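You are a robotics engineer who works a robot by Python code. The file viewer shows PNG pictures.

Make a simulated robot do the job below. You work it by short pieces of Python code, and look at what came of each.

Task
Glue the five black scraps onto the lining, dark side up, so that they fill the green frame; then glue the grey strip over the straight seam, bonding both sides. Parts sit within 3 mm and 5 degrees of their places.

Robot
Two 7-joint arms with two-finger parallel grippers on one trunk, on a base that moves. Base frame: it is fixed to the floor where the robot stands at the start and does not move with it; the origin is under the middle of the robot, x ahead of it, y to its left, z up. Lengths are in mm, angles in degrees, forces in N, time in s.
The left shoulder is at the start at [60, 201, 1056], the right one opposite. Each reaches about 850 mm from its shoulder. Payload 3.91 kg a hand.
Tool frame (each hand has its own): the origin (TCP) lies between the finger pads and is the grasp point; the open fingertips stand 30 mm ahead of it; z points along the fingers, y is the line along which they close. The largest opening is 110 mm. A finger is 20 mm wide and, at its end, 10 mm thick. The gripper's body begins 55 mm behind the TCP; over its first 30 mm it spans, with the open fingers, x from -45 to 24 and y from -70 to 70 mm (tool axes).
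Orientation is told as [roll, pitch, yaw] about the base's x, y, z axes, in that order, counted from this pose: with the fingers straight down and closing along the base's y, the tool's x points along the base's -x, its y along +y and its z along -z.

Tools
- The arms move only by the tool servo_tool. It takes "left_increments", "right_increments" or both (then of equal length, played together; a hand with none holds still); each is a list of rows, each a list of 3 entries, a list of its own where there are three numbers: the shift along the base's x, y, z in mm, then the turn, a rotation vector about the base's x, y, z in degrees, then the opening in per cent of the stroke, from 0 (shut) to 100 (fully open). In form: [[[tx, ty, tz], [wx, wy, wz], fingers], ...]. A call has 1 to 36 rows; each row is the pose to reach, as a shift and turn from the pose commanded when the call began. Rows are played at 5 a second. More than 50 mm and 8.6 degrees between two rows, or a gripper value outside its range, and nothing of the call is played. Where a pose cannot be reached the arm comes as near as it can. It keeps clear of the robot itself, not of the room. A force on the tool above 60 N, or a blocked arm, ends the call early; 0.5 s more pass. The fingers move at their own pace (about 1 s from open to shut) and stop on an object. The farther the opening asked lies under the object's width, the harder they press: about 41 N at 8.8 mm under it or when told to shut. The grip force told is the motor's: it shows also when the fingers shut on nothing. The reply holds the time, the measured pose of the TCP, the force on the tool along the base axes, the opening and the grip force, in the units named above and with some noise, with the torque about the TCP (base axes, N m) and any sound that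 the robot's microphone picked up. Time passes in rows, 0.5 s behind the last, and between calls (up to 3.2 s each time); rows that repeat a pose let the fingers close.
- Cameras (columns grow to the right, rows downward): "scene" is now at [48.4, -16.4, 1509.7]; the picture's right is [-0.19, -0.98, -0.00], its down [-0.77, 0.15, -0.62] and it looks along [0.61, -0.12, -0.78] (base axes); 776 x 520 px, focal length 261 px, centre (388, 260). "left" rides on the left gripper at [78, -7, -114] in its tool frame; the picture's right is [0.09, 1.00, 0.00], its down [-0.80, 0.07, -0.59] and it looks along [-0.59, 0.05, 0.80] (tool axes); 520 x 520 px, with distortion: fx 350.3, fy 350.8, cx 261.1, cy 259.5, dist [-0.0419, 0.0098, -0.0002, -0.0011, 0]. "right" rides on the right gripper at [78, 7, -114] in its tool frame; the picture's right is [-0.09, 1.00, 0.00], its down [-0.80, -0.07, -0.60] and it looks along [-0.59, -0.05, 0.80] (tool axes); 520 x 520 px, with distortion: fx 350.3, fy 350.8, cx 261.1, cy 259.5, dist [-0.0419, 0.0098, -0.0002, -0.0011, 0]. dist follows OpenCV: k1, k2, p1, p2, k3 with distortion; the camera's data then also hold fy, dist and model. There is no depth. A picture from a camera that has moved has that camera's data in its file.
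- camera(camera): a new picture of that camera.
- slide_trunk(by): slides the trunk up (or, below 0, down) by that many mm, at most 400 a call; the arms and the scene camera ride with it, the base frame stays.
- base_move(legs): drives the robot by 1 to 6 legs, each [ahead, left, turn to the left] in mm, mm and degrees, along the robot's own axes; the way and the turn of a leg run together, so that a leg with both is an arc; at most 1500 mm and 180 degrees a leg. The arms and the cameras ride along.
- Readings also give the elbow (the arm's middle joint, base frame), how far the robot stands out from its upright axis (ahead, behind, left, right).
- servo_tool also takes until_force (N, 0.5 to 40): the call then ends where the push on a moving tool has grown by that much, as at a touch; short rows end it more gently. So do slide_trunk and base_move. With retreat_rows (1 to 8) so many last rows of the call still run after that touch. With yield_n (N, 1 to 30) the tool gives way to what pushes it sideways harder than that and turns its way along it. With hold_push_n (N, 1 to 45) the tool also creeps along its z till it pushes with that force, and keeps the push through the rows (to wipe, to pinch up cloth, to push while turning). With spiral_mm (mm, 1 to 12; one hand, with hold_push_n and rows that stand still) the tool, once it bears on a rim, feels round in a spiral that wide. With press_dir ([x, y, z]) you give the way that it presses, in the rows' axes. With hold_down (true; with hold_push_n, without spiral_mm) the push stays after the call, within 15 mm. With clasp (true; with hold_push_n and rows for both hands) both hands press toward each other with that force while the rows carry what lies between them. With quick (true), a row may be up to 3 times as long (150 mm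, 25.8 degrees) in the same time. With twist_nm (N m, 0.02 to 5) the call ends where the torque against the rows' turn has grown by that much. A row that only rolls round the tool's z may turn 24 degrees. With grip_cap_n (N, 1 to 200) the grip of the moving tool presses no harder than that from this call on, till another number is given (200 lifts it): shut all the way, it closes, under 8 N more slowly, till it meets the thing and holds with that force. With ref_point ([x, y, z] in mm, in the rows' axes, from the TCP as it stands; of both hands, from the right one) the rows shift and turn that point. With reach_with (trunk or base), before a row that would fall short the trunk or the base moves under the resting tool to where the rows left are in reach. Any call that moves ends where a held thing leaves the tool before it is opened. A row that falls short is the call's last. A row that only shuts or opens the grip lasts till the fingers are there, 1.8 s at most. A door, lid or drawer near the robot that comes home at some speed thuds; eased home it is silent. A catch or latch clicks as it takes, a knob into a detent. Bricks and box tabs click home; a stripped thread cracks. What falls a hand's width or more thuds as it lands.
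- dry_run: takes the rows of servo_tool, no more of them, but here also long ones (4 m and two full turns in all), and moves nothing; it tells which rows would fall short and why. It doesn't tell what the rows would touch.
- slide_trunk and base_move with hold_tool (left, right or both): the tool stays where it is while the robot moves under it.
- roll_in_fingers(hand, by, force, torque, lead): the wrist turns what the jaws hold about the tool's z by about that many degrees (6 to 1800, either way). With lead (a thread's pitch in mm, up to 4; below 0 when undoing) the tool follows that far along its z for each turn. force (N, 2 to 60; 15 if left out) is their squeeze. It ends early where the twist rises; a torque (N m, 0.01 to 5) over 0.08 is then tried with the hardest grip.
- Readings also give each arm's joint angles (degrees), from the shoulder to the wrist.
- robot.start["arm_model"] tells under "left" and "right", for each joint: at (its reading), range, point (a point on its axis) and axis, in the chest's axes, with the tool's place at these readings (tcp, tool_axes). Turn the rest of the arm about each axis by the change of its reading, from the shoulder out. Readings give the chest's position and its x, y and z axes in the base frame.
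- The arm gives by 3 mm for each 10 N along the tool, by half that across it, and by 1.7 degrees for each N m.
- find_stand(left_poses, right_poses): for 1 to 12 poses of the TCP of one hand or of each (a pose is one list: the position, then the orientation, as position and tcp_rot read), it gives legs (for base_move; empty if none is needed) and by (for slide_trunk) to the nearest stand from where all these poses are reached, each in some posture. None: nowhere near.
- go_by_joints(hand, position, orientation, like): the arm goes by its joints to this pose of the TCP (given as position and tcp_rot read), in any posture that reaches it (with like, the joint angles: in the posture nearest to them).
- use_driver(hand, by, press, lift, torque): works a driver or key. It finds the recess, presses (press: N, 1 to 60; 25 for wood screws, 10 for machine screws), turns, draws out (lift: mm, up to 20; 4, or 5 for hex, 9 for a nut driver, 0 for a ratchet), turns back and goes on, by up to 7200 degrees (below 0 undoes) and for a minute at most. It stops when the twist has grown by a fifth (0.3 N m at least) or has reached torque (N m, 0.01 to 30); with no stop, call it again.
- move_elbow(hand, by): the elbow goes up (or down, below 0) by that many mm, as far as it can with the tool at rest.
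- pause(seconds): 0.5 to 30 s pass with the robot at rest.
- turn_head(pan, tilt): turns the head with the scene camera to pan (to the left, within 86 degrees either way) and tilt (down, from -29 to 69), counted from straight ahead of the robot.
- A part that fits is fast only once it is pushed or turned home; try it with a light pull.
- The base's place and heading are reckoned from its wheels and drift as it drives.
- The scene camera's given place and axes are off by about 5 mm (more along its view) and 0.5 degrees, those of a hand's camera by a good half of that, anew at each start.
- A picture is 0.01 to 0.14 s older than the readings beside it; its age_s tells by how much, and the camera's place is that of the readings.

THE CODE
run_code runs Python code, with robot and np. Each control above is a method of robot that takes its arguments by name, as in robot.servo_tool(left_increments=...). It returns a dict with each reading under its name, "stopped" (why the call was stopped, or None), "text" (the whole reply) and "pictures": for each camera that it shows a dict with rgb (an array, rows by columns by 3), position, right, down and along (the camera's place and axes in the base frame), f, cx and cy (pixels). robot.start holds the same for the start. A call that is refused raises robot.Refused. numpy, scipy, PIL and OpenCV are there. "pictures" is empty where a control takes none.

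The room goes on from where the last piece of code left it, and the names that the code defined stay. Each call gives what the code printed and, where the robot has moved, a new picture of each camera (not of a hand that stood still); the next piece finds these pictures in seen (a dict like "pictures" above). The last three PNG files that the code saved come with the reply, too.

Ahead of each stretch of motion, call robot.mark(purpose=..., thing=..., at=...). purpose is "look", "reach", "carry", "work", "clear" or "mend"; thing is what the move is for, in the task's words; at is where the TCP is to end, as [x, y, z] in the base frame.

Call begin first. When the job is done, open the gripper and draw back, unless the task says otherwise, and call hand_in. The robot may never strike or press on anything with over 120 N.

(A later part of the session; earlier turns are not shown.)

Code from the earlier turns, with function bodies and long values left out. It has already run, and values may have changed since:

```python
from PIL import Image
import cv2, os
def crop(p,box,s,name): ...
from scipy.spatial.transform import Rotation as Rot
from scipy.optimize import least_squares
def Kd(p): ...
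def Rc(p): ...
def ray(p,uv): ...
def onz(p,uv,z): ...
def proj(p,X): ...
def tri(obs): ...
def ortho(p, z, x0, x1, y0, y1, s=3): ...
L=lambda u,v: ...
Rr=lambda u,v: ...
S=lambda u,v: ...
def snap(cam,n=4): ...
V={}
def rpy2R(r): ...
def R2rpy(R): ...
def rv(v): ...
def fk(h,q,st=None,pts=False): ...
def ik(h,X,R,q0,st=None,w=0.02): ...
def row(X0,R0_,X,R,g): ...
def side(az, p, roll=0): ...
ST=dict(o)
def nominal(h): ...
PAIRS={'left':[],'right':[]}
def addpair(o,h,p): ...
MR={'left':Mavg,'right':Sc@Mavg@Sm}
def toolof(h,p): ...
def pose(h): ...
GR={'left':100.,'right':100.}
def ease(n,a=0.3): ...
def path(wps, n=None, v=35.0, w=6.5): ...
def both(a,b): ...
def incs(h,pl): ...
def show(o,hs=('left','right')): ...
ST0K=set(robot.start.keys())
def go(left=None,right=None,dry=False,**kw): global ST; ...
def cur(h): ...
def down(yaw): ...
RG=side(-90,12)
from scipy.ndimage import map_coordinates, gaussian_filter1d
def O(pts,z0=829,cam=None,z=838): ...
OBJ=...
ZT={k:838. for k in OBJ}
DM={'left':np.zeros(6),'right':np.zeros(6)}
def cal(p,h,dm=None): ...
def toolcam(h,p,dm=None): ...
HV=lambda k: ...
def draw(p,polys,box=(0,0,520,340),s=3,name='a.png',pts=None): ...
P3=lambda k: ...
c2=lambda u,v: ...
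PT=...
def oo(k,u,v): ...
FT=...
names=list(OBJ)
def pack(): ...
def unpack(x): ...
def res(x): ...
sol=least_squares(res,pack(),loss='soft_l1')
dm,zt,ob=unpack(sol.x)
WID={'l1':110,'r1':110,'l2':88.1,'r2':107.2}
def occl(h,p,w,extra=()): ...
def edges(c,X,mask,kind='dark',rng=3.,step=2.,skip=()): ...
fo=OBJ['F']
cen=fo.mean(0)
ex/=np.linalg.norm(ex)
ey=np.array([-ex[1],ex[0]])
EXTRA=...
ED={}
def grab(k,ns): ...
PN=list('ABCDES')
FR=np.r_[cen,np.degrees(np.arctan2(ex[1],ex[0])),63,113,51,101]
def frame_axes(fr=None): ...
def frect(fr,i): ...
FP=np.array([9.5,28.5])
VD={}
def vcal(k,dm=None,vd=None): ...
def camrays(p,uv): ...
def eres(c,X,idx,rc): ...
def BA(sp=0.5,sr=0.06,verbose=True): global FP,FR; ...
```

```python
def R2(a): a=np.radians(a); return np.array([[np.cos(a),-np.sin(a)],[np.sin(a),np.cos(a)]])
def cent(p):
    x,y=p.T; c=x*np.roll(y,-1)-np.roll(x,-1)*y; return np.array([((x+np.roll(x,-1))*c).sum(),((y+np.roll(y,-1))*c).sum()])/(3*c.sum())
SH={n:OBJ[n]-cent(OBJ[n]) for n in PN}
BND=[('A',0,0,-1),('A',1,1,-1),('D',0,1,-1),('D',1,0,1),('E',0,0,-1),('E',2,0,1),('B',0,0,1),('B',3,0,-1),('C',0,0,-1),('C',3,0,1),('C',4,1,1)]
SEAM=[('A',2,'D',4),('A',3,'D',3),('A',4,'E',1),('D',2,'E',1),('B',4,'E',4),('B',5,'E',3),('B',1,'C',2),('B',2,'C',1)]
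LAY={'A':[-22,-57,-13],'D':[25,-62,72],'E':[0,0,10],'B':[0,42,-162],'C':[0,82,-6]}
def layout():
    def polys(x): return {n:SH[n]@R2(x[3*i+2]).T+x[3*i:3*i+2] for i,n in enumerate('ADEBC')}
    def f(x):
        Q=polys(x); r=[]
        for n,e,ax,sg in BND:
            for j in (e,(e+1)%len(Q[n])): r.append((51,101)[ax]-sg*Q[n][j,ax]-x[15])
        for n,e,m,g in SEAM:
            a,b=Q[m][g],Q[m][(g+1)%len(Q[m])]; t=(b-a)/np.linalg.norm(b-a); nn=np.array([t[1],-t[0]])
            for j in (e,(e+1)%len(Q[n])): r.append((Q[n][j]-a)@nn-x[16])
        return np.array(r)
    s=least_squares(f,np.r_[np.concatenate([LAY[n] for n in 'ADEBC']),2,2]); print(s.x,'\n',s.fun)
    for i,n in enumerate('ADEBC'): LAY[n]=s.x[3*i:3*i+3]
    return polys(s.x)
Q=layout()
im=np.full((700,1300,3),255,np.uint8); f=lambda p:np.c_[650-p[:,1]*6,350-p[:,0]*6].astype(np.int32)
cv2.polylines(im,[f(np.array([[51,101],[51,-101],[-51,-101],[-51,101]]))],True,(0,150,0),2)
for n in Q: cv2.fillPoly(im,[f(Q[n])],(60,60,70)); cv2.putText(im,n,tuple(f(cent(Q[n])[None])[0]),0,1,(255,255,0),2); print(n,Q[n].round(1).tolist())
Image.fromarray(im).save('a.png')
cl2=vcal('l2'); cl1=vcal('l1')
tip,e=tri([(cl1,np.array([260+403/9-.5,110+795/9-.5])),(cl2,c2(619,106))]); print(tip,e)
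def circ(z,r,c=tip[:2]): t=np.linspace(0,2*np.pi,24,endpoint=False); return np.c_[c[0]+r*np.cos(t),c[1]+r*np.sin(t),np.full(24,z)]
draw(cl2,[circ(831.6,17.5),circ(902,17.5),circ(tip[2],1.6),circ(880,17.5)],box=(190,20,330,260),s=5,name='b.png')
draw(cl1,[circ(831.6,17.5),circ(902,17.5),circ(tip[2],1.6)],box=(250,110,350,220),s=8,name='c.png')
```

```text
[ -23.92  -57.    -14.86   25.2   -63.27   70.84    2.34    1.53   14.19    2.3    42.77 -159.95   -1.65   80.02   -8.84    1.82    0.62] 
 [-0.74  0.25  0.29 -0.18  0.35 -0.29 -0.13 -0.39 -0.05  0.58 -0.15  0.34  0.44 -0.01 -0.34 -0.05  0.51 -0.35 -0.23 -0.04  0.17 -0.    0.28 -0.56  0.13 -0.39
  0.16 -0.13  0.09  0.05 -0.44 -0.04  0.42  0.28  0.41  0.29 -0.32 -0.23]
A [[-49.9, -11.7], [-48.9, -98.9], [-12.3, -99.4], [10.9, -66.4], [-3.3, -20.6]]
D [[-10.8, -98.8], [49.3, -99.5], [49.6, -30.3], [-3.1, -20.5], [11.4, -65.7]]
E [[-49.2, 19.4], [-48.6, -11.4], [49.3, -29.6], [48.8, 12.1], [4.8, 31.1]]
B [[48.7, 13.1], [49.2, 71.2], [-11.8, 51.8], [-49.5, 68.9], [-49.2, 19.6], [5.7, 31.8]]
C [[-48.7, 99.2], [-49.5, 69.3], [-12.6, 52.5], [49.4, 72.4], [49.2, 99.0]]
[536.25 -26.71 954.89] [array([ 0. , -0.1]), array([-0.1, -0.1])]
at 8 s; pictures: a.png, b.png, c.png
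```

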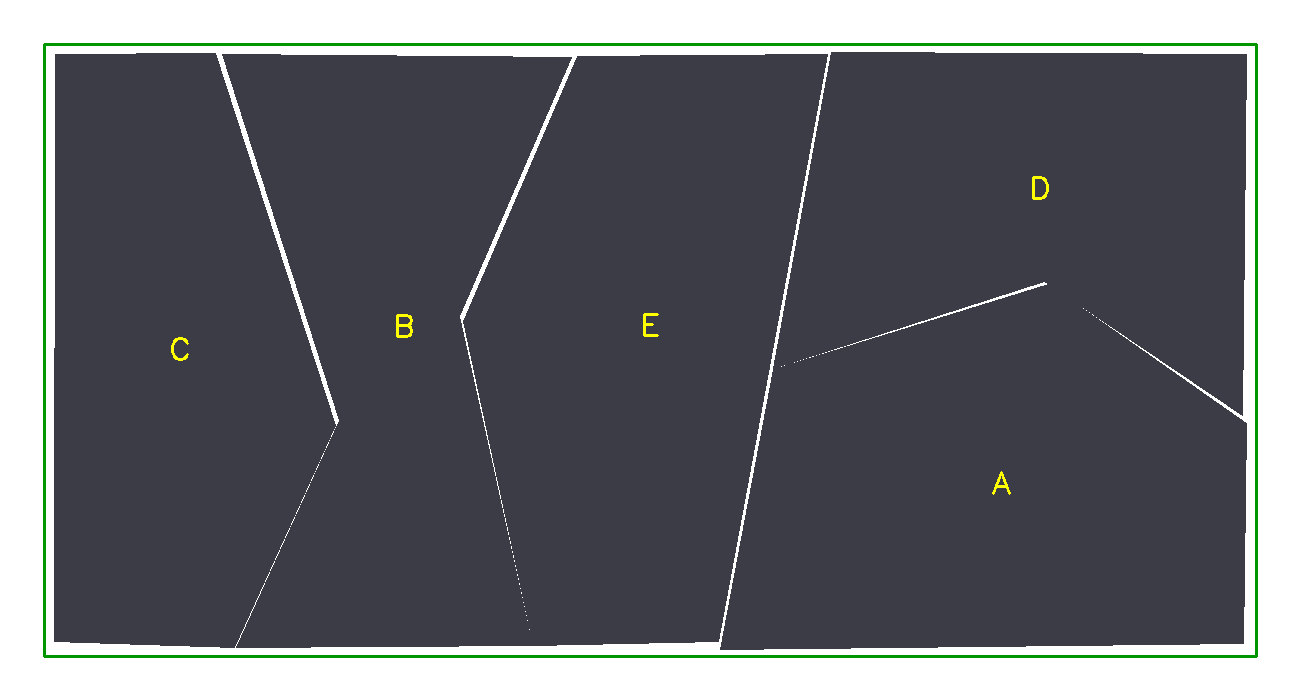

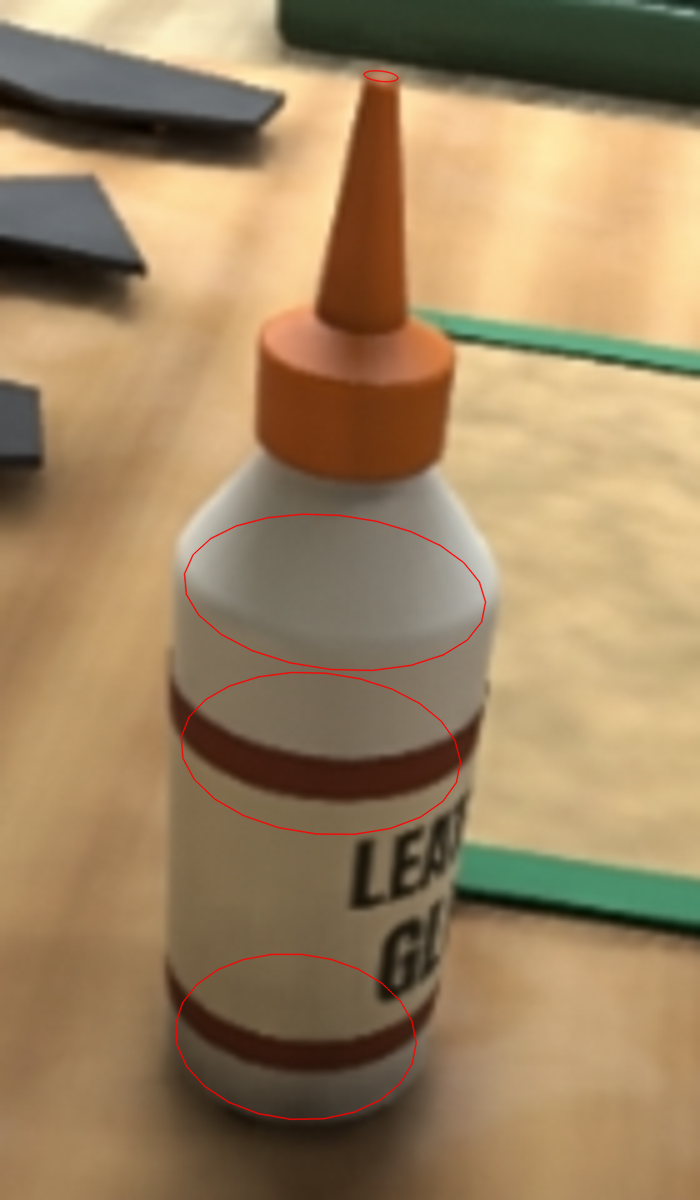

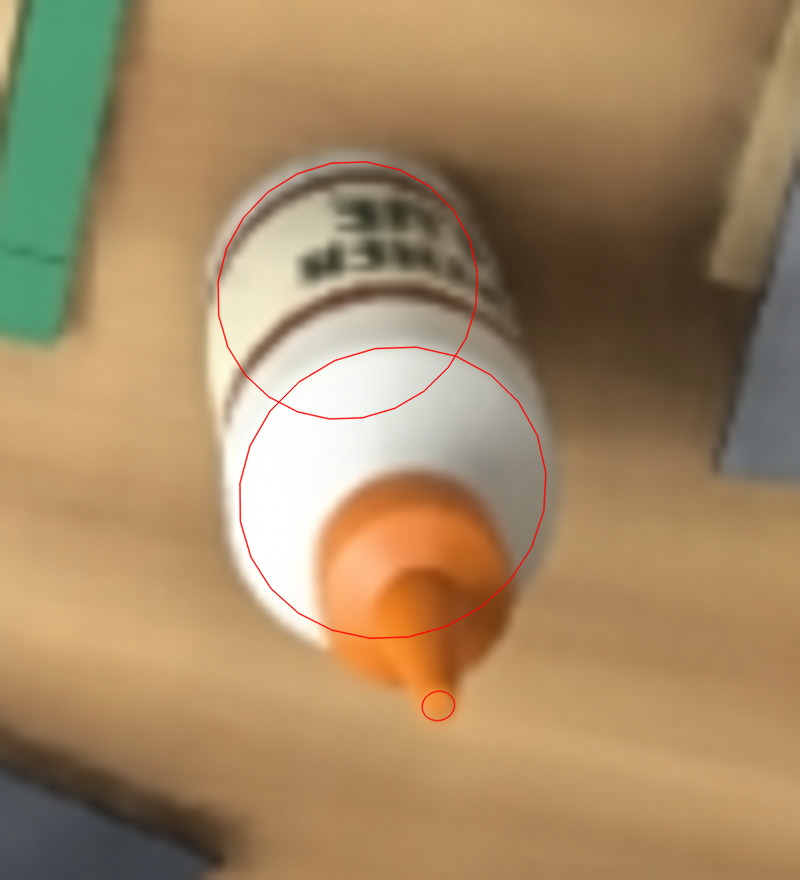

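```python
def F2W(p): c,ex,ey=frame_axes(); p=np.atleast_2d(p); return c+p[:,:1]*ex+p[:,1:2]*ey
def W2F(p): c,ex,ey=frame_axes(); p=np.atleast_2d(p)[:,:2]-c; return np.c_[p@ex,p@ey]
def rigid(a,b):
    ca,cb=a.mean(0),b.mean(0); H=(a-ca).T@(b-cb); th=np.degrees(np.arctan2(H[0,1]-H[1,0],H[0,0]+H[1,1])); return th,cb-R2(th)@ca
def grasp_for(n,gf,yawf):
    th,t=rigid(F2W(Q[n]),OBJ[n]); return R2(th)@F2W(gf)[0]+t,(FR[2]+yawf+th+180)%360-180
g,yaw=grasp_for('D',[32,-62.3],0); print(g,yaw)
BOT=np.array([536.3,-26.7]); gl=np.r_[BOT,883.5]
robot.mark(purpose="reach",thing="glue bottle (left hand) and notched scrap (right hand)",at=list(gl))
pl=path([cur('left'),(gl,RG,62)],n=10)
pr=path([cur('right'),(np.r_[g,895],down(yaw),84),(np.r_[g,866.5],down(yaw),84)],n=10)
o=go(pl,pr,until_force=6)
V['l3']=snap('left'); V['r3']=snap('right'); WID['l3']=o['left_grip_width']; WID['r3']=o['right_grip_width']
draw(cal(V['r3'],'right'),[P3('D')],box=(130,100,410,320),s=5,name='a.png')
```

```text
[ 632.07 -307.72] -70.84233445020311
t 12.0 stopped None
  left [537.  -28.5 883.7] [-1.5 78.2 88.6] F [0.1, -0.9, 0.7] T [0.01, -0.02, 0.03] w 67.9 gf 0.1 q [ 7. 62.  5. 95. 70. 59. 27.] el [ 411.  281. 1191.]
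  right [ 632.1 -310.   866.7] [  0.    0.2 -71. ] F [0.3, 0.4, 0.4] T [-0.01, 0.01, 0.0] w 92.0 gf 0.0 q [ 10.  50.  -0.  72. -24.  56.  74.] el [ 367. -324. 1247.]
  * left joints allow a turn about the tool's z of [290.0, -140.0]
  * right joints allow a turn about the tool's z of [140.0, -260.0]
at 12 s; pictures: scene, right, left, a.png
```

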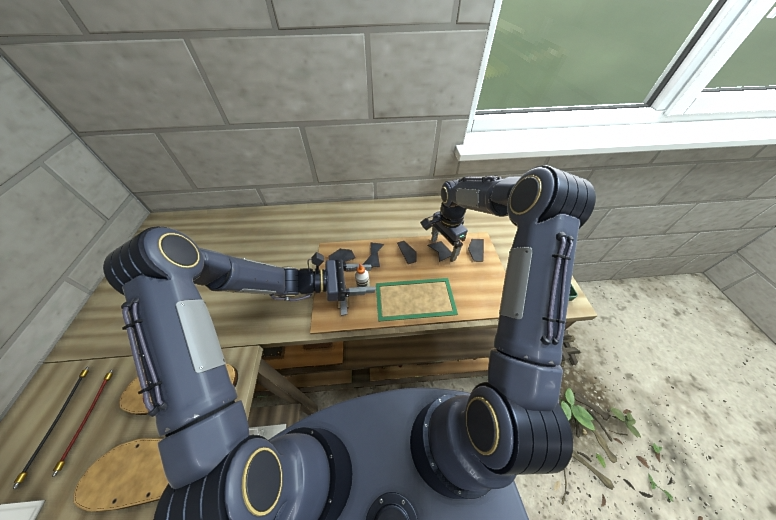

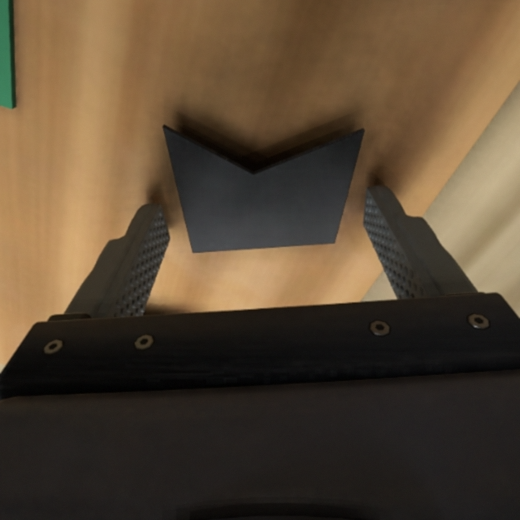

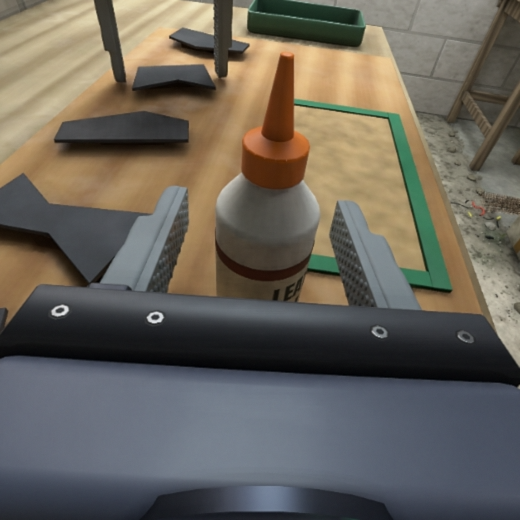

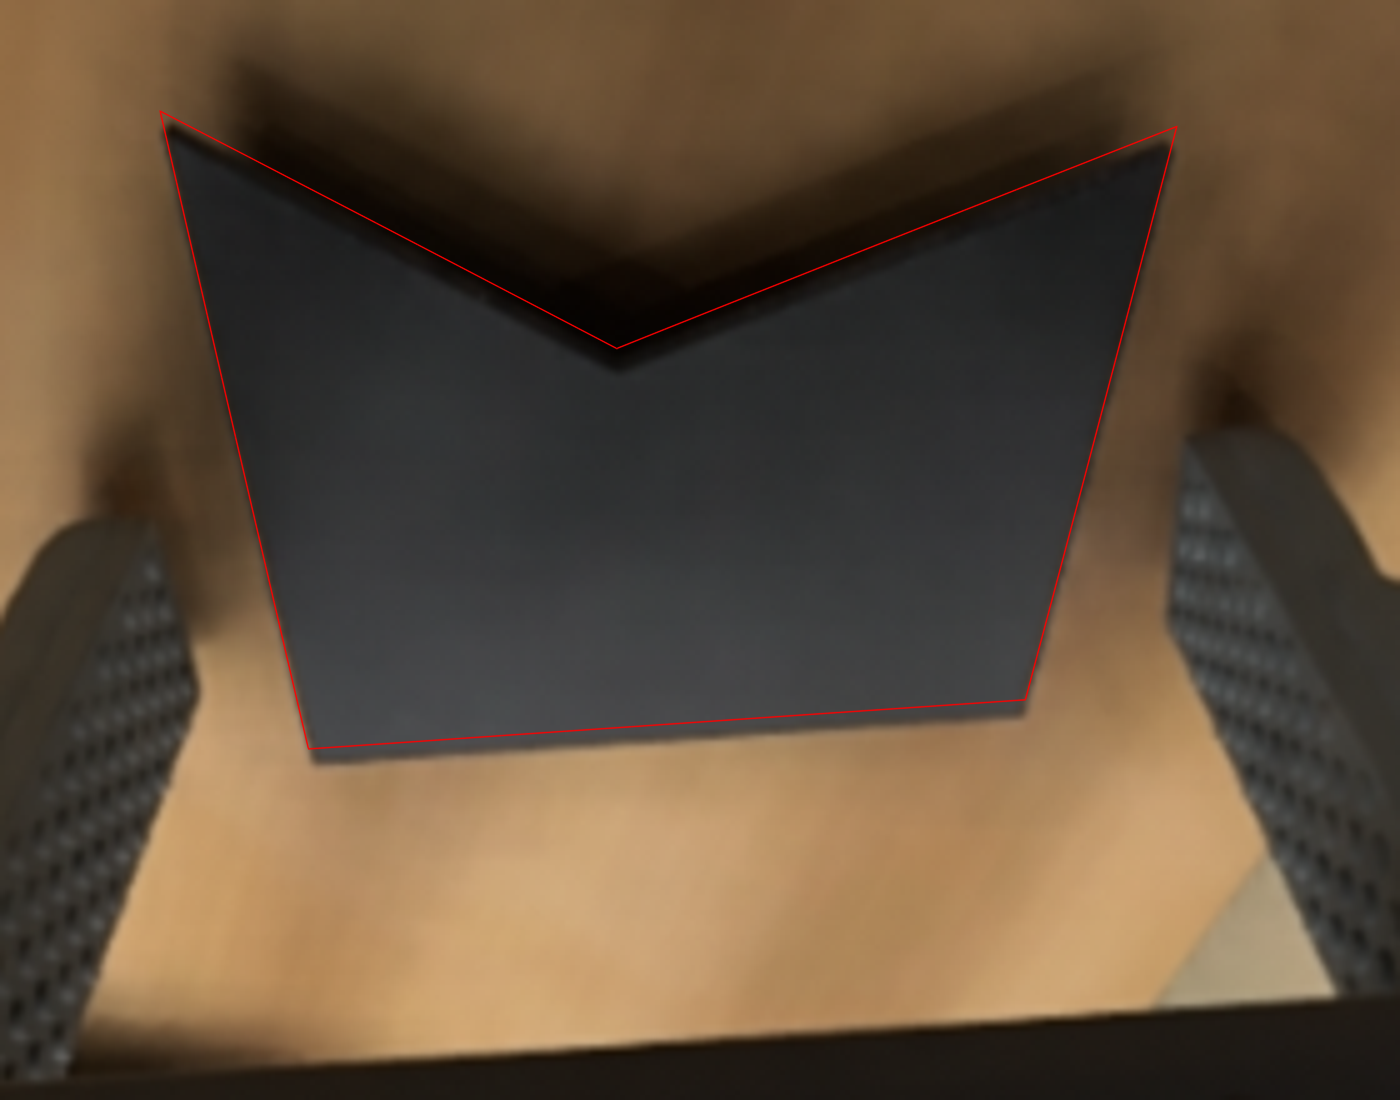

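```python
for h in PAIRS:
    print(h)
    for X,R,p,c in PAIRS[h]: print('  ',(p-X)@R, X, toolof(h,dict(position=p,right=c[0],down=c[1],along=c[2]))[0],Rot.from_matrix((c.T@MR[h])@R.T).as_rotvec(degrees=True))
    print('  fk',fk(h,ST[h+'_joint angles'])[0],ST['chest position'])
EXTRA['l3']=[[(210,200),(275,45),(298,45),(325,200),(320,300),(210,300)],[(90,0),(125,0),(130,86),(108,86)],[(208,0),(236,0),(232,82),(210,82)]]
VD['r3']=np.array([0,2.,0,0,0,0])
def grab(k,ns,rng=3.):
    h=HV(k); c=vcal(k); m=occl(h,V[k],WID[k],EXTRA.get(k,()))
    for n in ns: ED[k,n]=edges(c,P3(n),m,{'F':'green','I':'lining'}.get(n,'dark'),rng=rng)
grab('r3',['D','F'],4); grab('l3',list('BCDEFI'),4)
BA(sp=1.2,sr=0.1)
grab('r3',['D','F']); grab('l3',list('BCDEFI'))
BA(sp=1.2,sr=0.1)
draw(vcal('l3'),[P3('D')],box=(90,20,260,110),s=8,name='a.png')
draw(vcal('r3'),[P3('D')],box=(130,100,410,320),s=5,name='b.png',pts=[e[1] for e in ED['r3','D']])
```

```text
left
   [  78.81   -6.96 -114.4 ] [ 441.9  -56.6 1089.5] [ 441.27  -56.54 1090.03] [ 0.04 -0.09 -0.04]
   [  80.21   -5.56 -112.57] [ 497.   -65.4 1090. ] [ 494.96  -64.07 1088.69] [-0.02 -0.08 -0.05]
   [  76.6    -7.24 -113.  ] [532.1  62.9 905.7] [532.35  62.11 904.22] [-0.06  0.02  0.03]
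   [  77.45   -6.98 -114.22] [537.2 -28.8 884.1] [537.02 -28.55 883.69] [-0.05  0.03 -0.06]
  fk [536.85 -26.31 885.38] [57.2, -7.8, 1057.0]
right
   [  80.2     6.4  -111.85] [ 317.9 -403.  1163.1] [ 315.61 -403.67 1160.89] [-0.    0.04 -0.04]
   [  79.1     8.1  -113.05] [ 370.4 -411.9 1163.5] [ 369.04 -410.81 1162.37] [ 0.03  0.13 -0.05]
   [  79.52    5.37 -111.06] [ 629.8 -300.8  953.5] [ 628.03 -299.8   950.52] [ 0.06 -0.13  0.01]
   [  77.34    7.05 -113.25] [ 632.2 -309.4  867.5] [ 632.11 -309.99  866.68] [ 0.04  0.07 -0.17]
  fk [ 631.87 -308.37  868.9 ] [57.2, -7.8, 1057.0]
l1 A [-0.1, -0.0, 0.0, -0.0, 0.0]; l1 B [0.0, -0.0, 0.8, 0.1, 0.4, 0.1]; l1 C [-0.7, -0.0, -0.0, -0.1]; l1 D [0.4, 0.0, -0.0, 0.0]; l1 S [-0.0, -0.0, 0.0, 0.0]; l1 F [0.1, -0.2, -0.1, -0.2]; l1 I [0.2, 0.0, 0.1, 0.2]; r1 B [-0.1, -0.0]; r1 D [2.5, 0.1, 0.1, 0.5, 0.1]; r1 E [-0.1, 0.1, 0.2, 0.0, 0.2]; r1 F [0.2, 1.1, -0.2, -0.4]; r1 I [-0.6, -0.6, 0.5, 0.2]; l2 A [0.0, -0.0, 0.0]; l2 B [0.0, 0.1, -0.1, 0.0, -0.1, 0.0]; l2 C [-0.1, 0.0, 0.0, -0.0, 0.1]; l2 D [-0.1, 0.0, 0.1, -0.1, -0.0]; l2 E [-0.0, -0.1, -0.0, -0.1]; l2 F [0.0, -0.1, 0.0]; l2 I [0.2, -0.0]; r2 C [-0.0]; r2 D [-0.1, 0.0, -0.1, -0.0, 0.1]; r2 E [-0.0, -0.0, -0.1]; r2 F [0.1]; r2 I [-0.1, -0.0]; r3 D [0.0, -0.1, -0.0, -0.1, -0.1]; l3 B [-0.0, -0.1, -0.0, -0.0, -0.0]; l3 C [0.4, -0.0, 0.0, 0.1, 0.0]; l3 D [0.1, -0.1, -0.1]; l3 E [0.0, -0.1, -0.1, 0.0, 0.0]; l3 F [-0.0, 0.1, 0.0]; l3 I [-0.2, 0.3]; 
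DM {'left': array([ 1.42,  0.31, -2.8 ,  0.19,  0.08, -0.14]), 'right': array([ 1.37, -1.64,  1.2 , -0.03, -0.34, -0.26])} 
sd [ 0.24  0.31  0.84  0.09  0.07  0.07  0.38  0.44  0.85  0.12  0.14  0.09  0.81  0.79 12.4   0.07  0.81  0.54  0.57  0.09  0.19  0.29  0.16  0.26] 
z 840.8961702118805 833.4925164877244 837.2722257239406 FP [ 9.5  28.68] FR [ 472.56 -171.07   -6.1    62.6   112.45   51.12  100.96] cost 149.51956885822688
l1 [ 0.14 -1.08 -0.35 -0.05  0.02 -0.01]
l2 [-0.01 -0.39 -0.6  -0.04  0.05  0.  ]
l3 [-0.15  0.67 -0.59  0.07 -0.01  0.01]
r1 [ 0.01  0.23  0.91  0.04 -0.04  0.  ]
r2 [ 0.42 -0.4   0.52 -0.   -0.02 -0.01]
r3 [-0.45  1.26  0.12  0.01  0.   -0.01]
l1 A [-0.1, -0.0, 0.0, -0.0, 0.0]; l1 B [0.0, -0.0, 0.7, 0.1, 0.4, 0.1]; l1 C [-0.5, -0.0, -0.0, -0.1]; l1 D [0.4, 0.0, -0.0, 0.0]; l1 S [-0.0, -0.0, 0.0, 0.0]; l1 F [0.1, -0.2, -0.1, -0.2]; l1 I [0.2, 0.0, 0.1, 0.2]; r1 B [-0.1, -0.0]; r1 D [2.5, 0.1, 0.1, 0.5, 0.1]; r1 E [-0.1, 0.1, 0.2, 0.0, 0.2]; r1 F [0.2, 1.1, -0.2, -0.4]; r1 I [-0.5, -0.6, 0.5, 0.2]; l2 A [0.0, -0.0, 0.0]; l2 B [0.0, 0.1, -0.1, 0.0, -0.1, 0.0]; l2 C [-0.1, 0.0, 0.0, -0.0, 0.1]; l2 D [-0.1, 0.0, 0.1, -0.1, -0.0]; l2 E [-0.1, -0.1, -0.0, -0.1]; l2 F [-0.0, -0.1, 0.0]; l2 I [0.2, -0.0]; r2 C [-0.0]; r2 D [-0.1, -0.0, -0.1, -0.0, 0.1]; r2 E [-0.0, -0.0, -0.1]; r2 F [0.1]; r2 I [-0.1, 0.0]; r3 D [0.0, -0.1, -0.0, -0.1, -0.1]; l3 B [-0.0, -0.1, -0.0, -0.0, -0.0]; l3 C [0.4, -0.0, 0.1, 0.0, 0.0]; l3 D [0.1, -0.1, -0.1]; l3 E [0.1, -0.1, -0.1, 0.0, 0.1]; l3 F [-0.0, -0.0, 0.0]; l3 I [-0.2, 0.3]; 
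DM {'left': array([ 1.41,  0.32, -2.76,  0.19,  0.08, -0.14]), 'right': array([ 1.37, -1.61,  1.24, -0.03, -0.35, -0.26])} 
sd [ 0.24  0.31  0.84  0.09  0.07  0.07  0.37  0.44  0.85  0.12  0.14  0.09  0.81  0.79 12.41  0.07  0.81  0.54  0.57  0.09  0.19  0.29  0.16  0.26] 
z 840.8722901143989 833.480613034418 837.1241655300161 FP [ 9.5  28.72] FR [ 472.58 -171.13   -6.1    62.6   112.44   51.12  100.95] cost 125.40091689350177
l1 [ 0.17 -1.12 -0.37 -0.05  0.02 -0.01]
l2 [-0.01 -0.44 -0.62 -0.04  0.05  0.  ]
l3 [-0.16  0.64 -0.6   0.07 -0.02  0.01]
r1 [-0.02  0.22  0.93  0.03 -0.04  0.  ]
r2 [ 0.44 -0.46  0.54 -0.   -0.03 -0.01]
r3 [-0.42  1.18  0.12  0.01  0.   -0.01]
at 12 s; pictures: a.png, b.png
```

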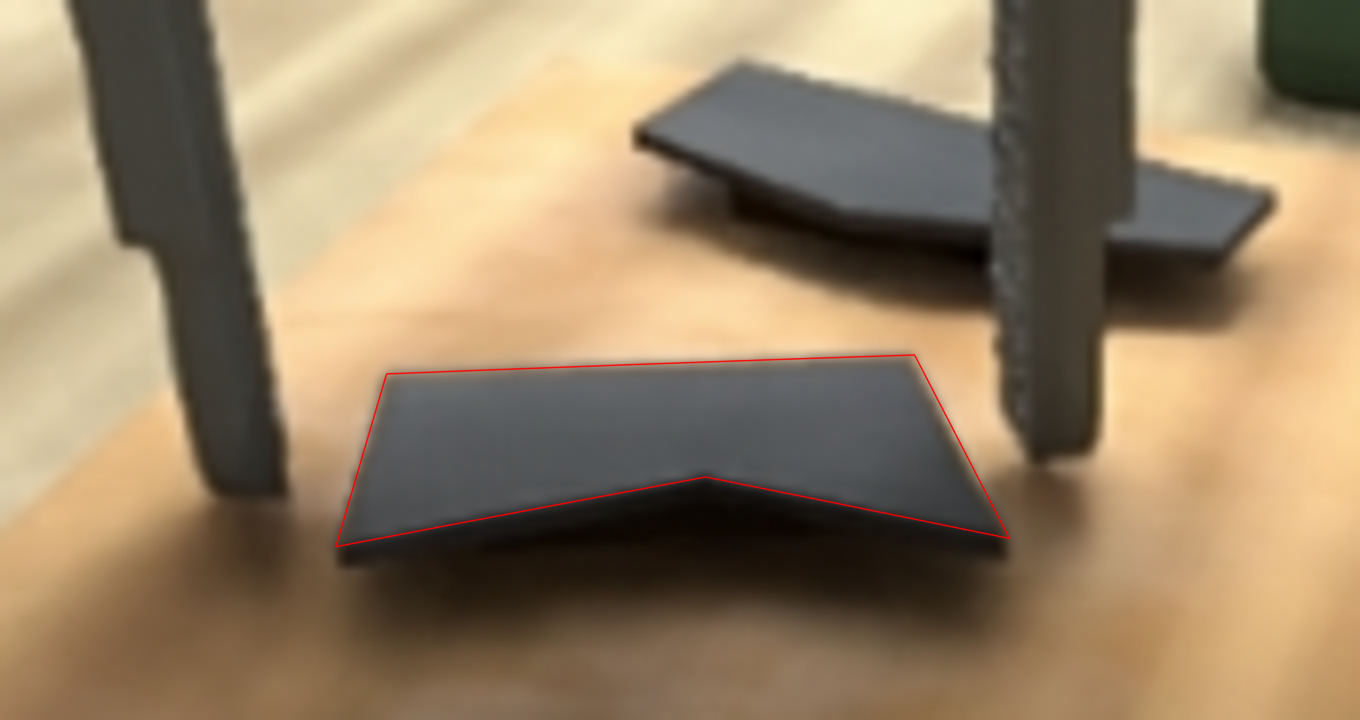

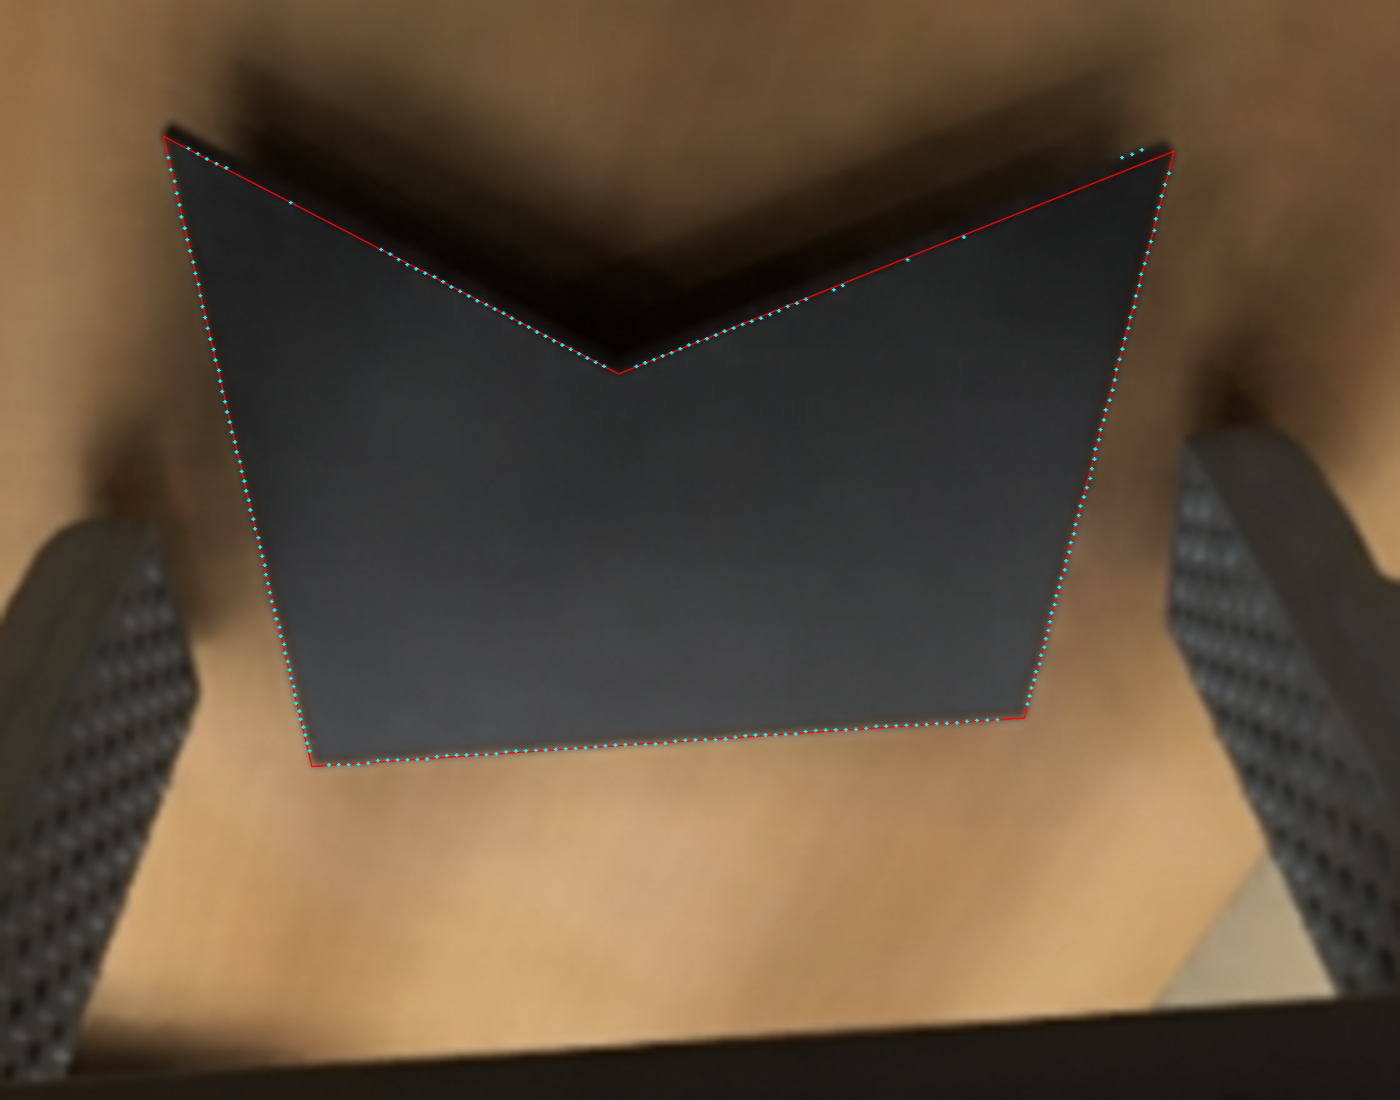

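```python
def vtool(k):
    X,R=toolof(HV(k),V[k]); vd=VD.get(k,np.zeros(6)); return X+vd[:3],rv(vd[3:])@R
X,R=vtool('r3'); c=vcal('l3'); print(X)
for y,uv in ((46,(287,497)),(-46,(1031,465))):
    P_=X+R@[9.5,y,FP[1]]; u=np.array([90+uv[0]/8-.5,20+uv[1]/8-.5]); r_=ray(c,[u])[0]; t=((P_-c['position'])[:2]@r_[:2])/(r_[:2]@r_[:2]); print(P_,c['position']+t*r_)
for i,uv in ((3,(340,566)),(0,(1005,557))):
    P_=P3('D')[i]; u=np.array([90+uv[0]/8-.5,20+uv[1]/8-.5]); r_=ray(c,[u])[0]; t=((P_-c['position'])[:2]@r_[:2])/(r_[:2]@r_[:2]); print(P_,c['position']+t*r_)
print('D in tool',(P3('D')-X)@R)
Xl_,Rl_=vtool('l3'); u=np.array([287,53.5]); print(tri([(vcal('l1'),np.array([260+403/9-.5,110+795/9-.5])),(vcal('l2'),c2(619,106)),(c,u)]),Xl_)
SH={n:OBJ[n]-cent(OBJ[n]) for n in PN}; Q=layout()
```

```text
[ 631.68 -308.81  866.81]
[ 672.07 -284.75  838.15] [ 673.22 -284.33  836.62]
[ 585.1  -314.73  838.07] [ 584.7  -314.78  836.31]
[ 660.16 -261.48  840.87] [ 660.09 -261.5   838.64]
[ 583.57 -279.82  840.87] [ 584.14 -279.75  838.62]
D in tool [[ 43.01 -36.06  26.03]
 [-17.23 -36.48  25.85]
 [-17.33  32.63  25.91]
 [ 35.39  42.32  26.07]
 [ 20.51  -2.75  25.99]]
(array([536.19, -27.54, 954.61]), [array([ 0.1, -0.2]), array([0.2, 0.1]), array([-0.8, -0.5])]) [536.86 -27.9  883.09]
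[ -23.95  -57.09  -14.86   25.24  -63.36   70.86    2.31    1.53   14.13    2.47   42.8  -160.02   -1.6    80.1    -8.84    1.78    0.76] 
 [-0.76  0.33  0.32 -0.14  0.26 -0.28 -0.11 -0.35 -0.    0.59  0.03  0.22  0.56 -0.06 -0.04  0.01  0.32 -0.59 -0.29 -0.16  0.09  0.06  0.16 -0.5   0.32 -0.48
  0.2  -0.16  0.12 -0.   -0.33 -0.13  0.34  0.32  0.23  0.09 -0.02 -0.16]
at 12 s; pictures: none, as the robot has not moved
```

```python
CMD={'left':vtool('l3'),'right':vtool('r3')}
def incs(h,pl):
    X0,R0_=CMD[h]; return [row(X0,R0_,X,R,g) for X,R,g in pl]
def cur(h): return (CMD[h][0].copy(),CMD[h][1].copy(),GR[h])
def meas(o,h):
    X,R=pose(h); return (X+np.array(o[h+'_position']))/2, Rot.from_matrix([R,rpy2R(o[h+'_tcp_rot'])]).mean().as_matrix()
def show(o,hs=('left','right')):
    print('t',o['clock'],'stopped',o['stopped'])
    for h in hs:
        X,R=meas(o,h); print(' ',h,X.round(1),'err',(X-CMD[h][0]).round(1),Rot.from_matrix(R@CMD[h][1].T).as_rotvec(degrees=True).round(1),'F',o[h+'_contact_force'],'T',o[h+'_wrist_torque'],'w',o[h+'_grip_width'],'gf',o[h+'_finger_force'],'q',np.round(o[h+'_joint angles']),'el',np.round(o[h+'_elbow']))
    for k in o:
        if k not in ST0K and 'allow a turn' not in k: print('  *',k,o[k])
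def go(left=None,right=None,dry=False,**kw):
    global ST
    if left and right: left,right=both(left,right)
    a={}
    if left: a['left_increments']=incs('left',left)
    if right: a['right_increments']=incs('right',right)
    if dry:
        o=robot.dry_run(**a); print('dry:',o['text']); return o
    o=robot.servo_tool(**a,**kw); ST=dict(o)
    hs=[h for h,p in (('left',left),('right',right)) if p]
    for h,p in (('left',left),('right',right)):
        if p:
            GR[h]=p[-1][2]; CMD[h]=(np.array(p[-1][0],float),np.array(p[-1][1]))
            if o['stopped'] or 'hold_push_n' in kw: CMD[h]=meas(o,h)
    show(o,hs); return o
Xl_,Rl_=CMD['left']; X,R=CMD['right']
robot.mark(purpose="reach",thing="glue bottle (left hand) and notched scrap (right hand)",at=list(X))
pl=[(Xl_+[-0.6,0.5,0],Rl_,58),(Xl_+[-0.6,0.5,0],Rl_,0),(Xl_+[-0.6,0.5,0],Rl_,0)]
Xg=X+[0,0,1.0]+R[:,1]*0.65
pr=[(Xg,R,80),(Xg,R,0),(Xg,R,0)]
o=go(pl,pr,grip_cap_n=8)
V['l4']=snap('left'); V['r4']=snap('right'); WID['l4']=o['left_grip_width']; WID['r4']=o['right_grip_width']
crop(V['l4'],(90,20,260,110),8,'a.png'); crop(V['r4'],(130,100,410,320),5,'b.png')
```

```text
t 15.5 stopped None
  left [535.9 -27.4 883.8] err [-0.3 -0.   0.7] [ 0.1  0.1 -0. ] F [-0.6, 0.0, 1.9] T [0.05, 0.1, -0.03] w 37.3 gf 9.0 q [ 7. 62.  5. 95. 70. 59. 27.] el [ 411.  282. 1192.]
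  right [ 632.4 -309.6  868.1] err [ 0.1 -1.   0.3] [ 0.  -0.2  0.1] F [-0.3, 1.5, 0.7] T [0.0, -0.04, 0.0] w 73.1 gf 10.6 q [ 10.  50.  -0.  72. -23.  56.  74.] el [ 367. -324. 1247.]
  * left_mean force [-0.29, -0.01, 2.43]
  * right_mean force [0.38, -0.19, 0.94]
at 16 s; pictures: scene, right, left, a.png, b.png
```

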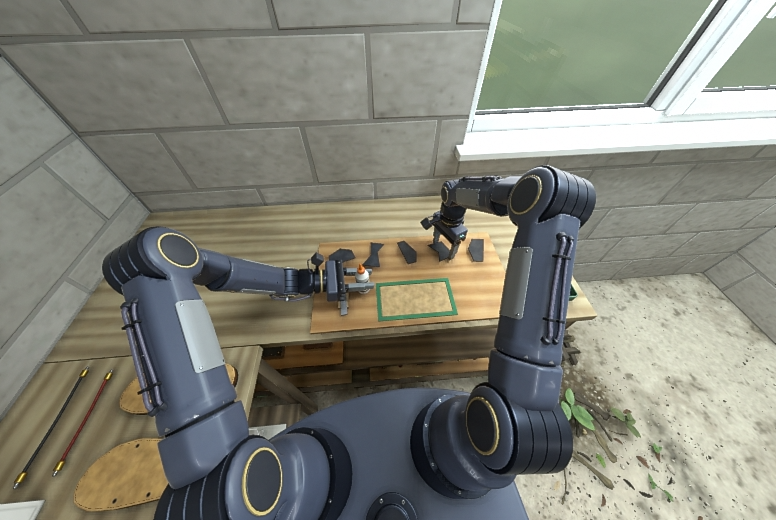

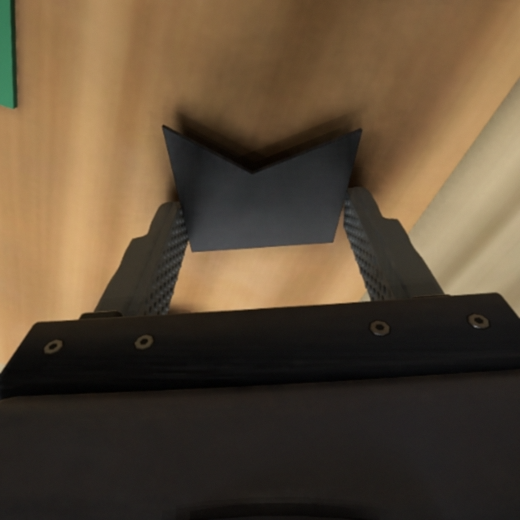

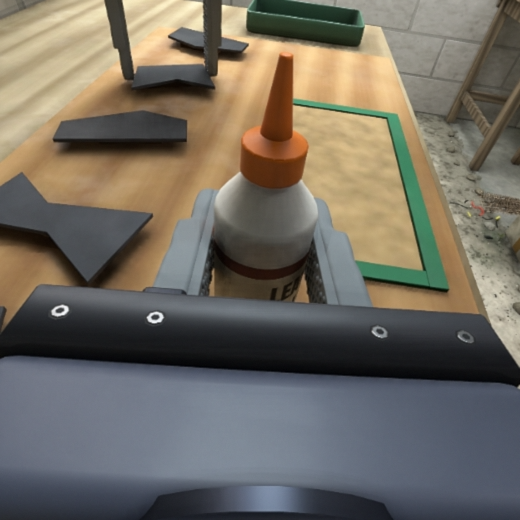

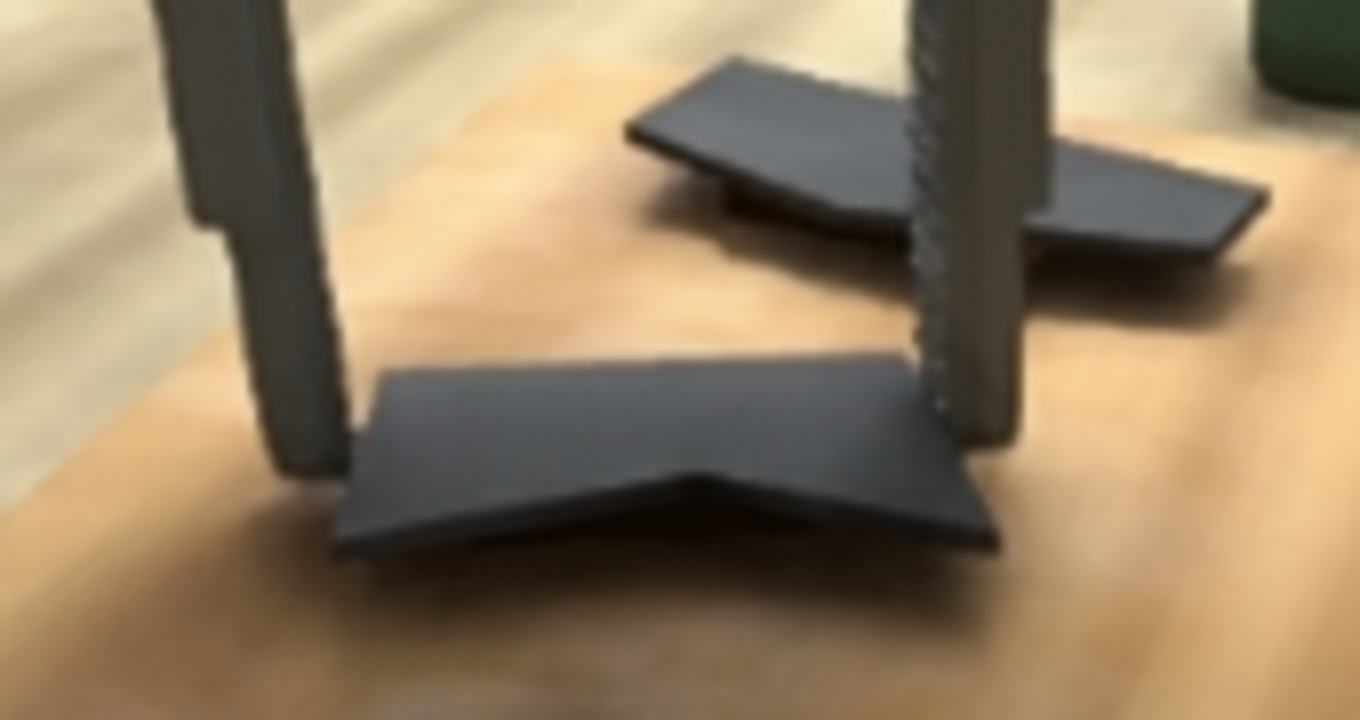

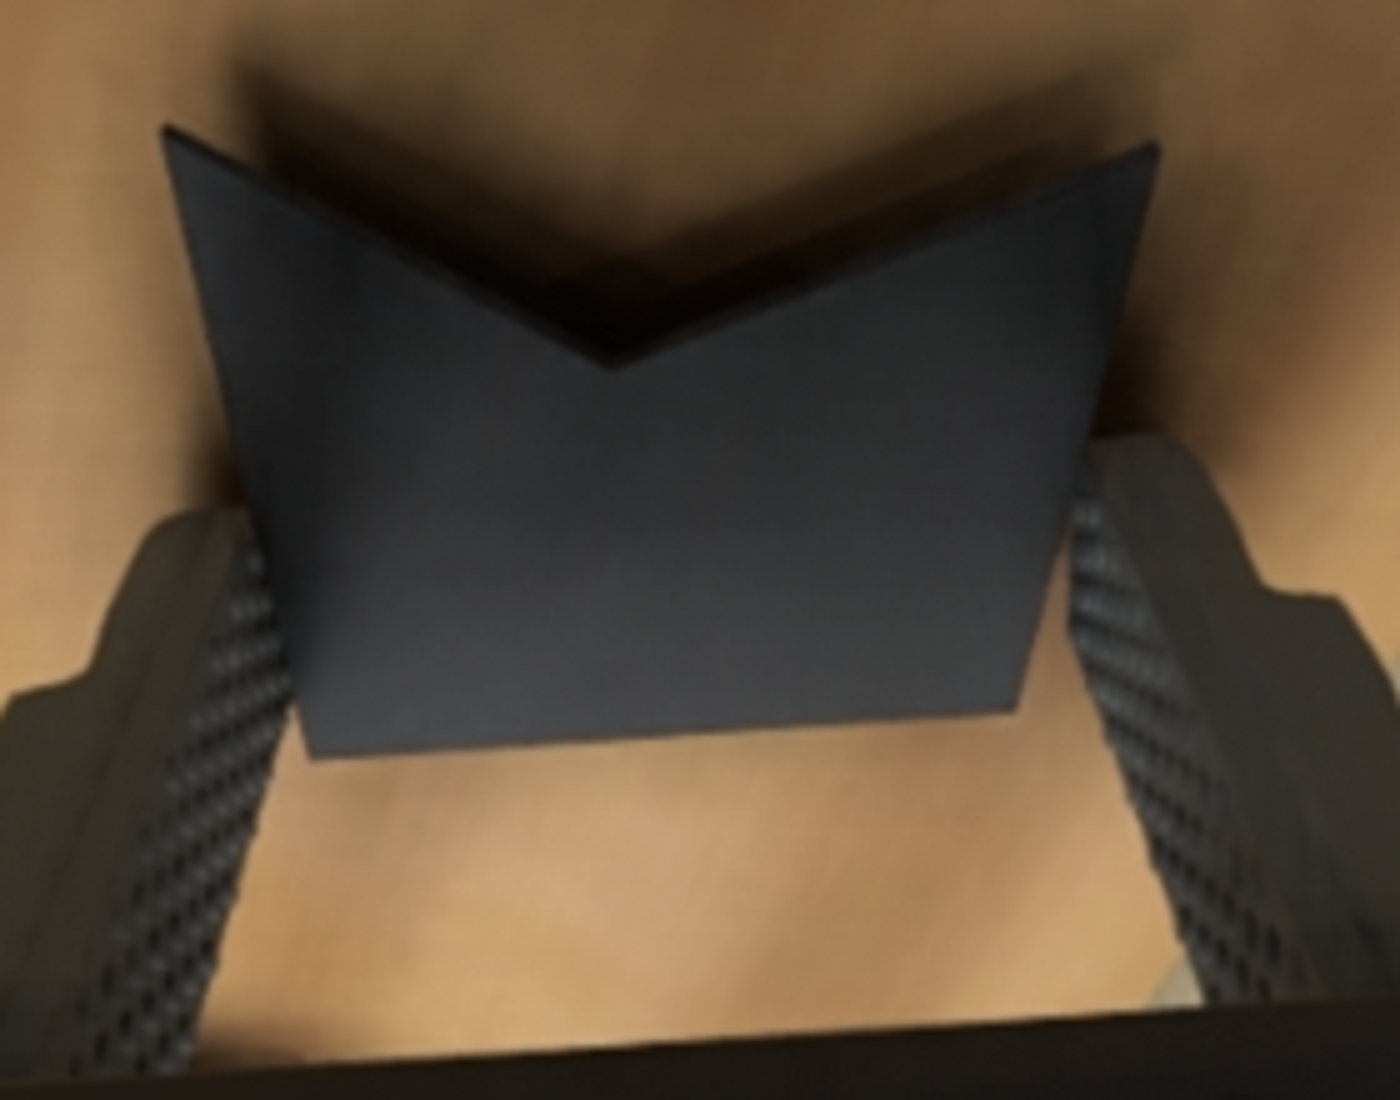

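```python
Xl_,Rl_=CMD['left']; TIP=(np.array([536.2,-27.3,954.7])-Xl_)@Rl_; print('TIP',TIP)
BOTPOSE=(Xl_.copy(),Rl_.copy())
ZL=832.8
RD=side(-96,25,180)
def tipat(T,R=None,g=0): R=RD if R is None else R; return (np.array(T,float)-R@TIP,R,g)
def inset(p,d):
    n=len(p); out=[]
    N=[]; 
    for i in range(n):
        t=p[(i+1)%n]-p[i]; t=t/np.linalg.norm(t); N.append(np.array([-t[1],t[0]]))
    sg=np.sign(np.sum(p[:,0]*np.roll(p[:,1],-1)-np.roll(p[:,0],-1)*p[:,1]))
    for i in range(n): out.append(p[i]+np.linalg.solve(np.array([N[i-1],N[i]])*sg,[d,d]))
    return np.array(out)
for n in 'DAEBC': print(n,inset(Q[n],9).round(0).tolist())
st=np.r_[F2W(inset(Q['D'],9)[1])[0],ZL+6]; print(st)
pl=path([cur('left'),([534,-36,922],side(-91.5,14,6),0),tipat([482,-165,948],side(-93,20,90)),tipat([497,-235,875],side(-95,24,150)),tipat(st)],n=34)
X,R=CMD['right']
pr=path([cur('right'),(X+[-3,-3,32],R,0),([560,-400,915],down(-35),0),([490,-450,915],down(0),0)],n=17)
go(pl,pr,dry=True)
BOX=np.array([[x,y,z] for x in(-45,24) for y in(-70,70) for z in (-55,-85)]+[[105,-7,-131],[88,-7,-107],[108,-7,-150]])
for i,(X,R,g) in enumerate(pl):
    if i%3==0: print(i,X.round(0),(X+R@TIP).round(0),'low',(X+BOX@R.T)[:,2].min().round(0),'bottom',(X-R@TIP*52/71).round(0), pr[min(i,len(pr)-1)][0].round(0))
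```

```text
TIP [ 70.07  -0.35 -14.77]
D [[6.0, -90.0], [40.0, -90.0], [41.0, -38.0], [10.0, -32.0], [22.0, -67.0]]
A [[-41.0, -23.0], [-40.0, -90.0], [-17.0, -90.0], [1.0, -65.0], [-10.0, -29.0]]
E [[-40.0, 12.0], [-40.0, -4.0], [40.0, -19.0], [40.0, 6.0], [4.0, 22.0]]
B [[40.0, 27.0], [40.0, 59.0], [-12.0, 42.0], [-40.0, 55.0], [-40.0, 31.0], [7.0, 41.0]]
C [[-40.0, 90.0], [-41.0, 75.0], [-11.0, 62.0], [40.0, 79.0], [40.0, 90.0]]
[ 503.11 -265.34  838.8 ]
dry: left hand would fall short: row 33, 34 (row 33: joint 7 at its end (1 is at the shoulder); short by 0.0 mm and 48.0 degrees; another posture of the arm reaches the last pose; with reach_with the robot looks for a place from which the rows are in reach)
0 [536. -29. 890.] [535. -29. 962.] low 856.0 bottom [537. -28. 838.] [ 632. -309.  875.]
3 [534. -36. 922.] [527. -38. 993.] low 885.0 bottom [539. -34. 870.] [ 624. -318.  905.]
6 [535. -55. 929.] [512. -57. 997.] low 880.0 bottom [552. -54. 880.] [ 588. -368.  914.]
9 [540. -90. 937.] [496. -88. 993.] low 876.0 bottom [572. -91. 895.] [ 549. -410.  915.]
12 [ 546. -130.  941.] [ 486. -123.  979.] low 879.0 bottom [ 591. -136.  914.] [ 513. -437.  915.]
15 [ 551. -170.  943.] [ 482. -155.  957.] low 890.0 bottom [ 601. -180.  932.] [ 492. -449.  915.]
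18 [ 550. -206.  941.] [ 483. -181.  931.] low 892.0 bottom [ 598. -223.  949.] [ 490. -450.  915.]
21 [ 542. -241.  935.] [ 487. -207.  904.] low 890.0 bottom [ 582. -265.  958.] [ 490. -450.  915.]
24 [ 531. -272.  926.] [ 495. -232.  878.] low 894.0 bottom [ 557. -301.  961.] [ 490. -450.  915.]
27 [ 516. -293.  913.] [ 502. -250.  857.] low 876.0 bottom [ 527. -325.  953.] [ 490. -450.  915.]
30 [ 504. -304.  901.] [ 503. -261.  844.] low 862.0 bottom [ 505. -336.  943.] [ 490. -450.  915.]
33 [ 499. -308.  896.] [ 503. -265.  839.] low 856.0 bottom [ 496. -339.  938.] [ 490. -450.  915.]
at 16 s; pictures: scene
```

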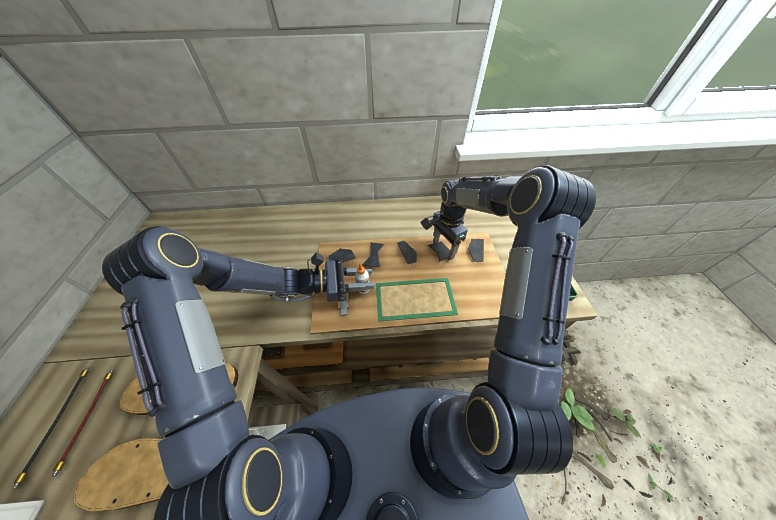

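```python
def incs(h,pl):
    X0,R0_=CMD[h]; out=[]; prev=np.zeros(3)
    for X,R,g in pl:
        r=row(X0,R0_,X,R,g); w=np.array(r[1]); a=np.linalg.norm(w)
        if a>90:
            w2=w*(1-360/a)
            if np.linalg.norm(w2-prev)<np.linalg.norm(w-prev): w=w2
        r[1]=list(map(float,w)); prev=w; out.append(r)
    return out
a=incs('left',pl); print(np.linalg.norm(np.diff([r[1] for r in a],axis=0),axis=1).max(),a[-1])
a=incs('right',pr); print(np.linalg.norm(np.diff([r[1] for r in a],axis=0),axis=1).max())
o=go(pl,pr,dry=True)
```

```text
7.2585117682990905 [[-37.28943219651944, -280.73352163978126, 12.978079187506069], [-8.687290438304148, -172.1203946041642, -57.3057662449428], 0.0]
6.077858061605277
dry: every row is in reach
at 16 s; pictures: scene
```

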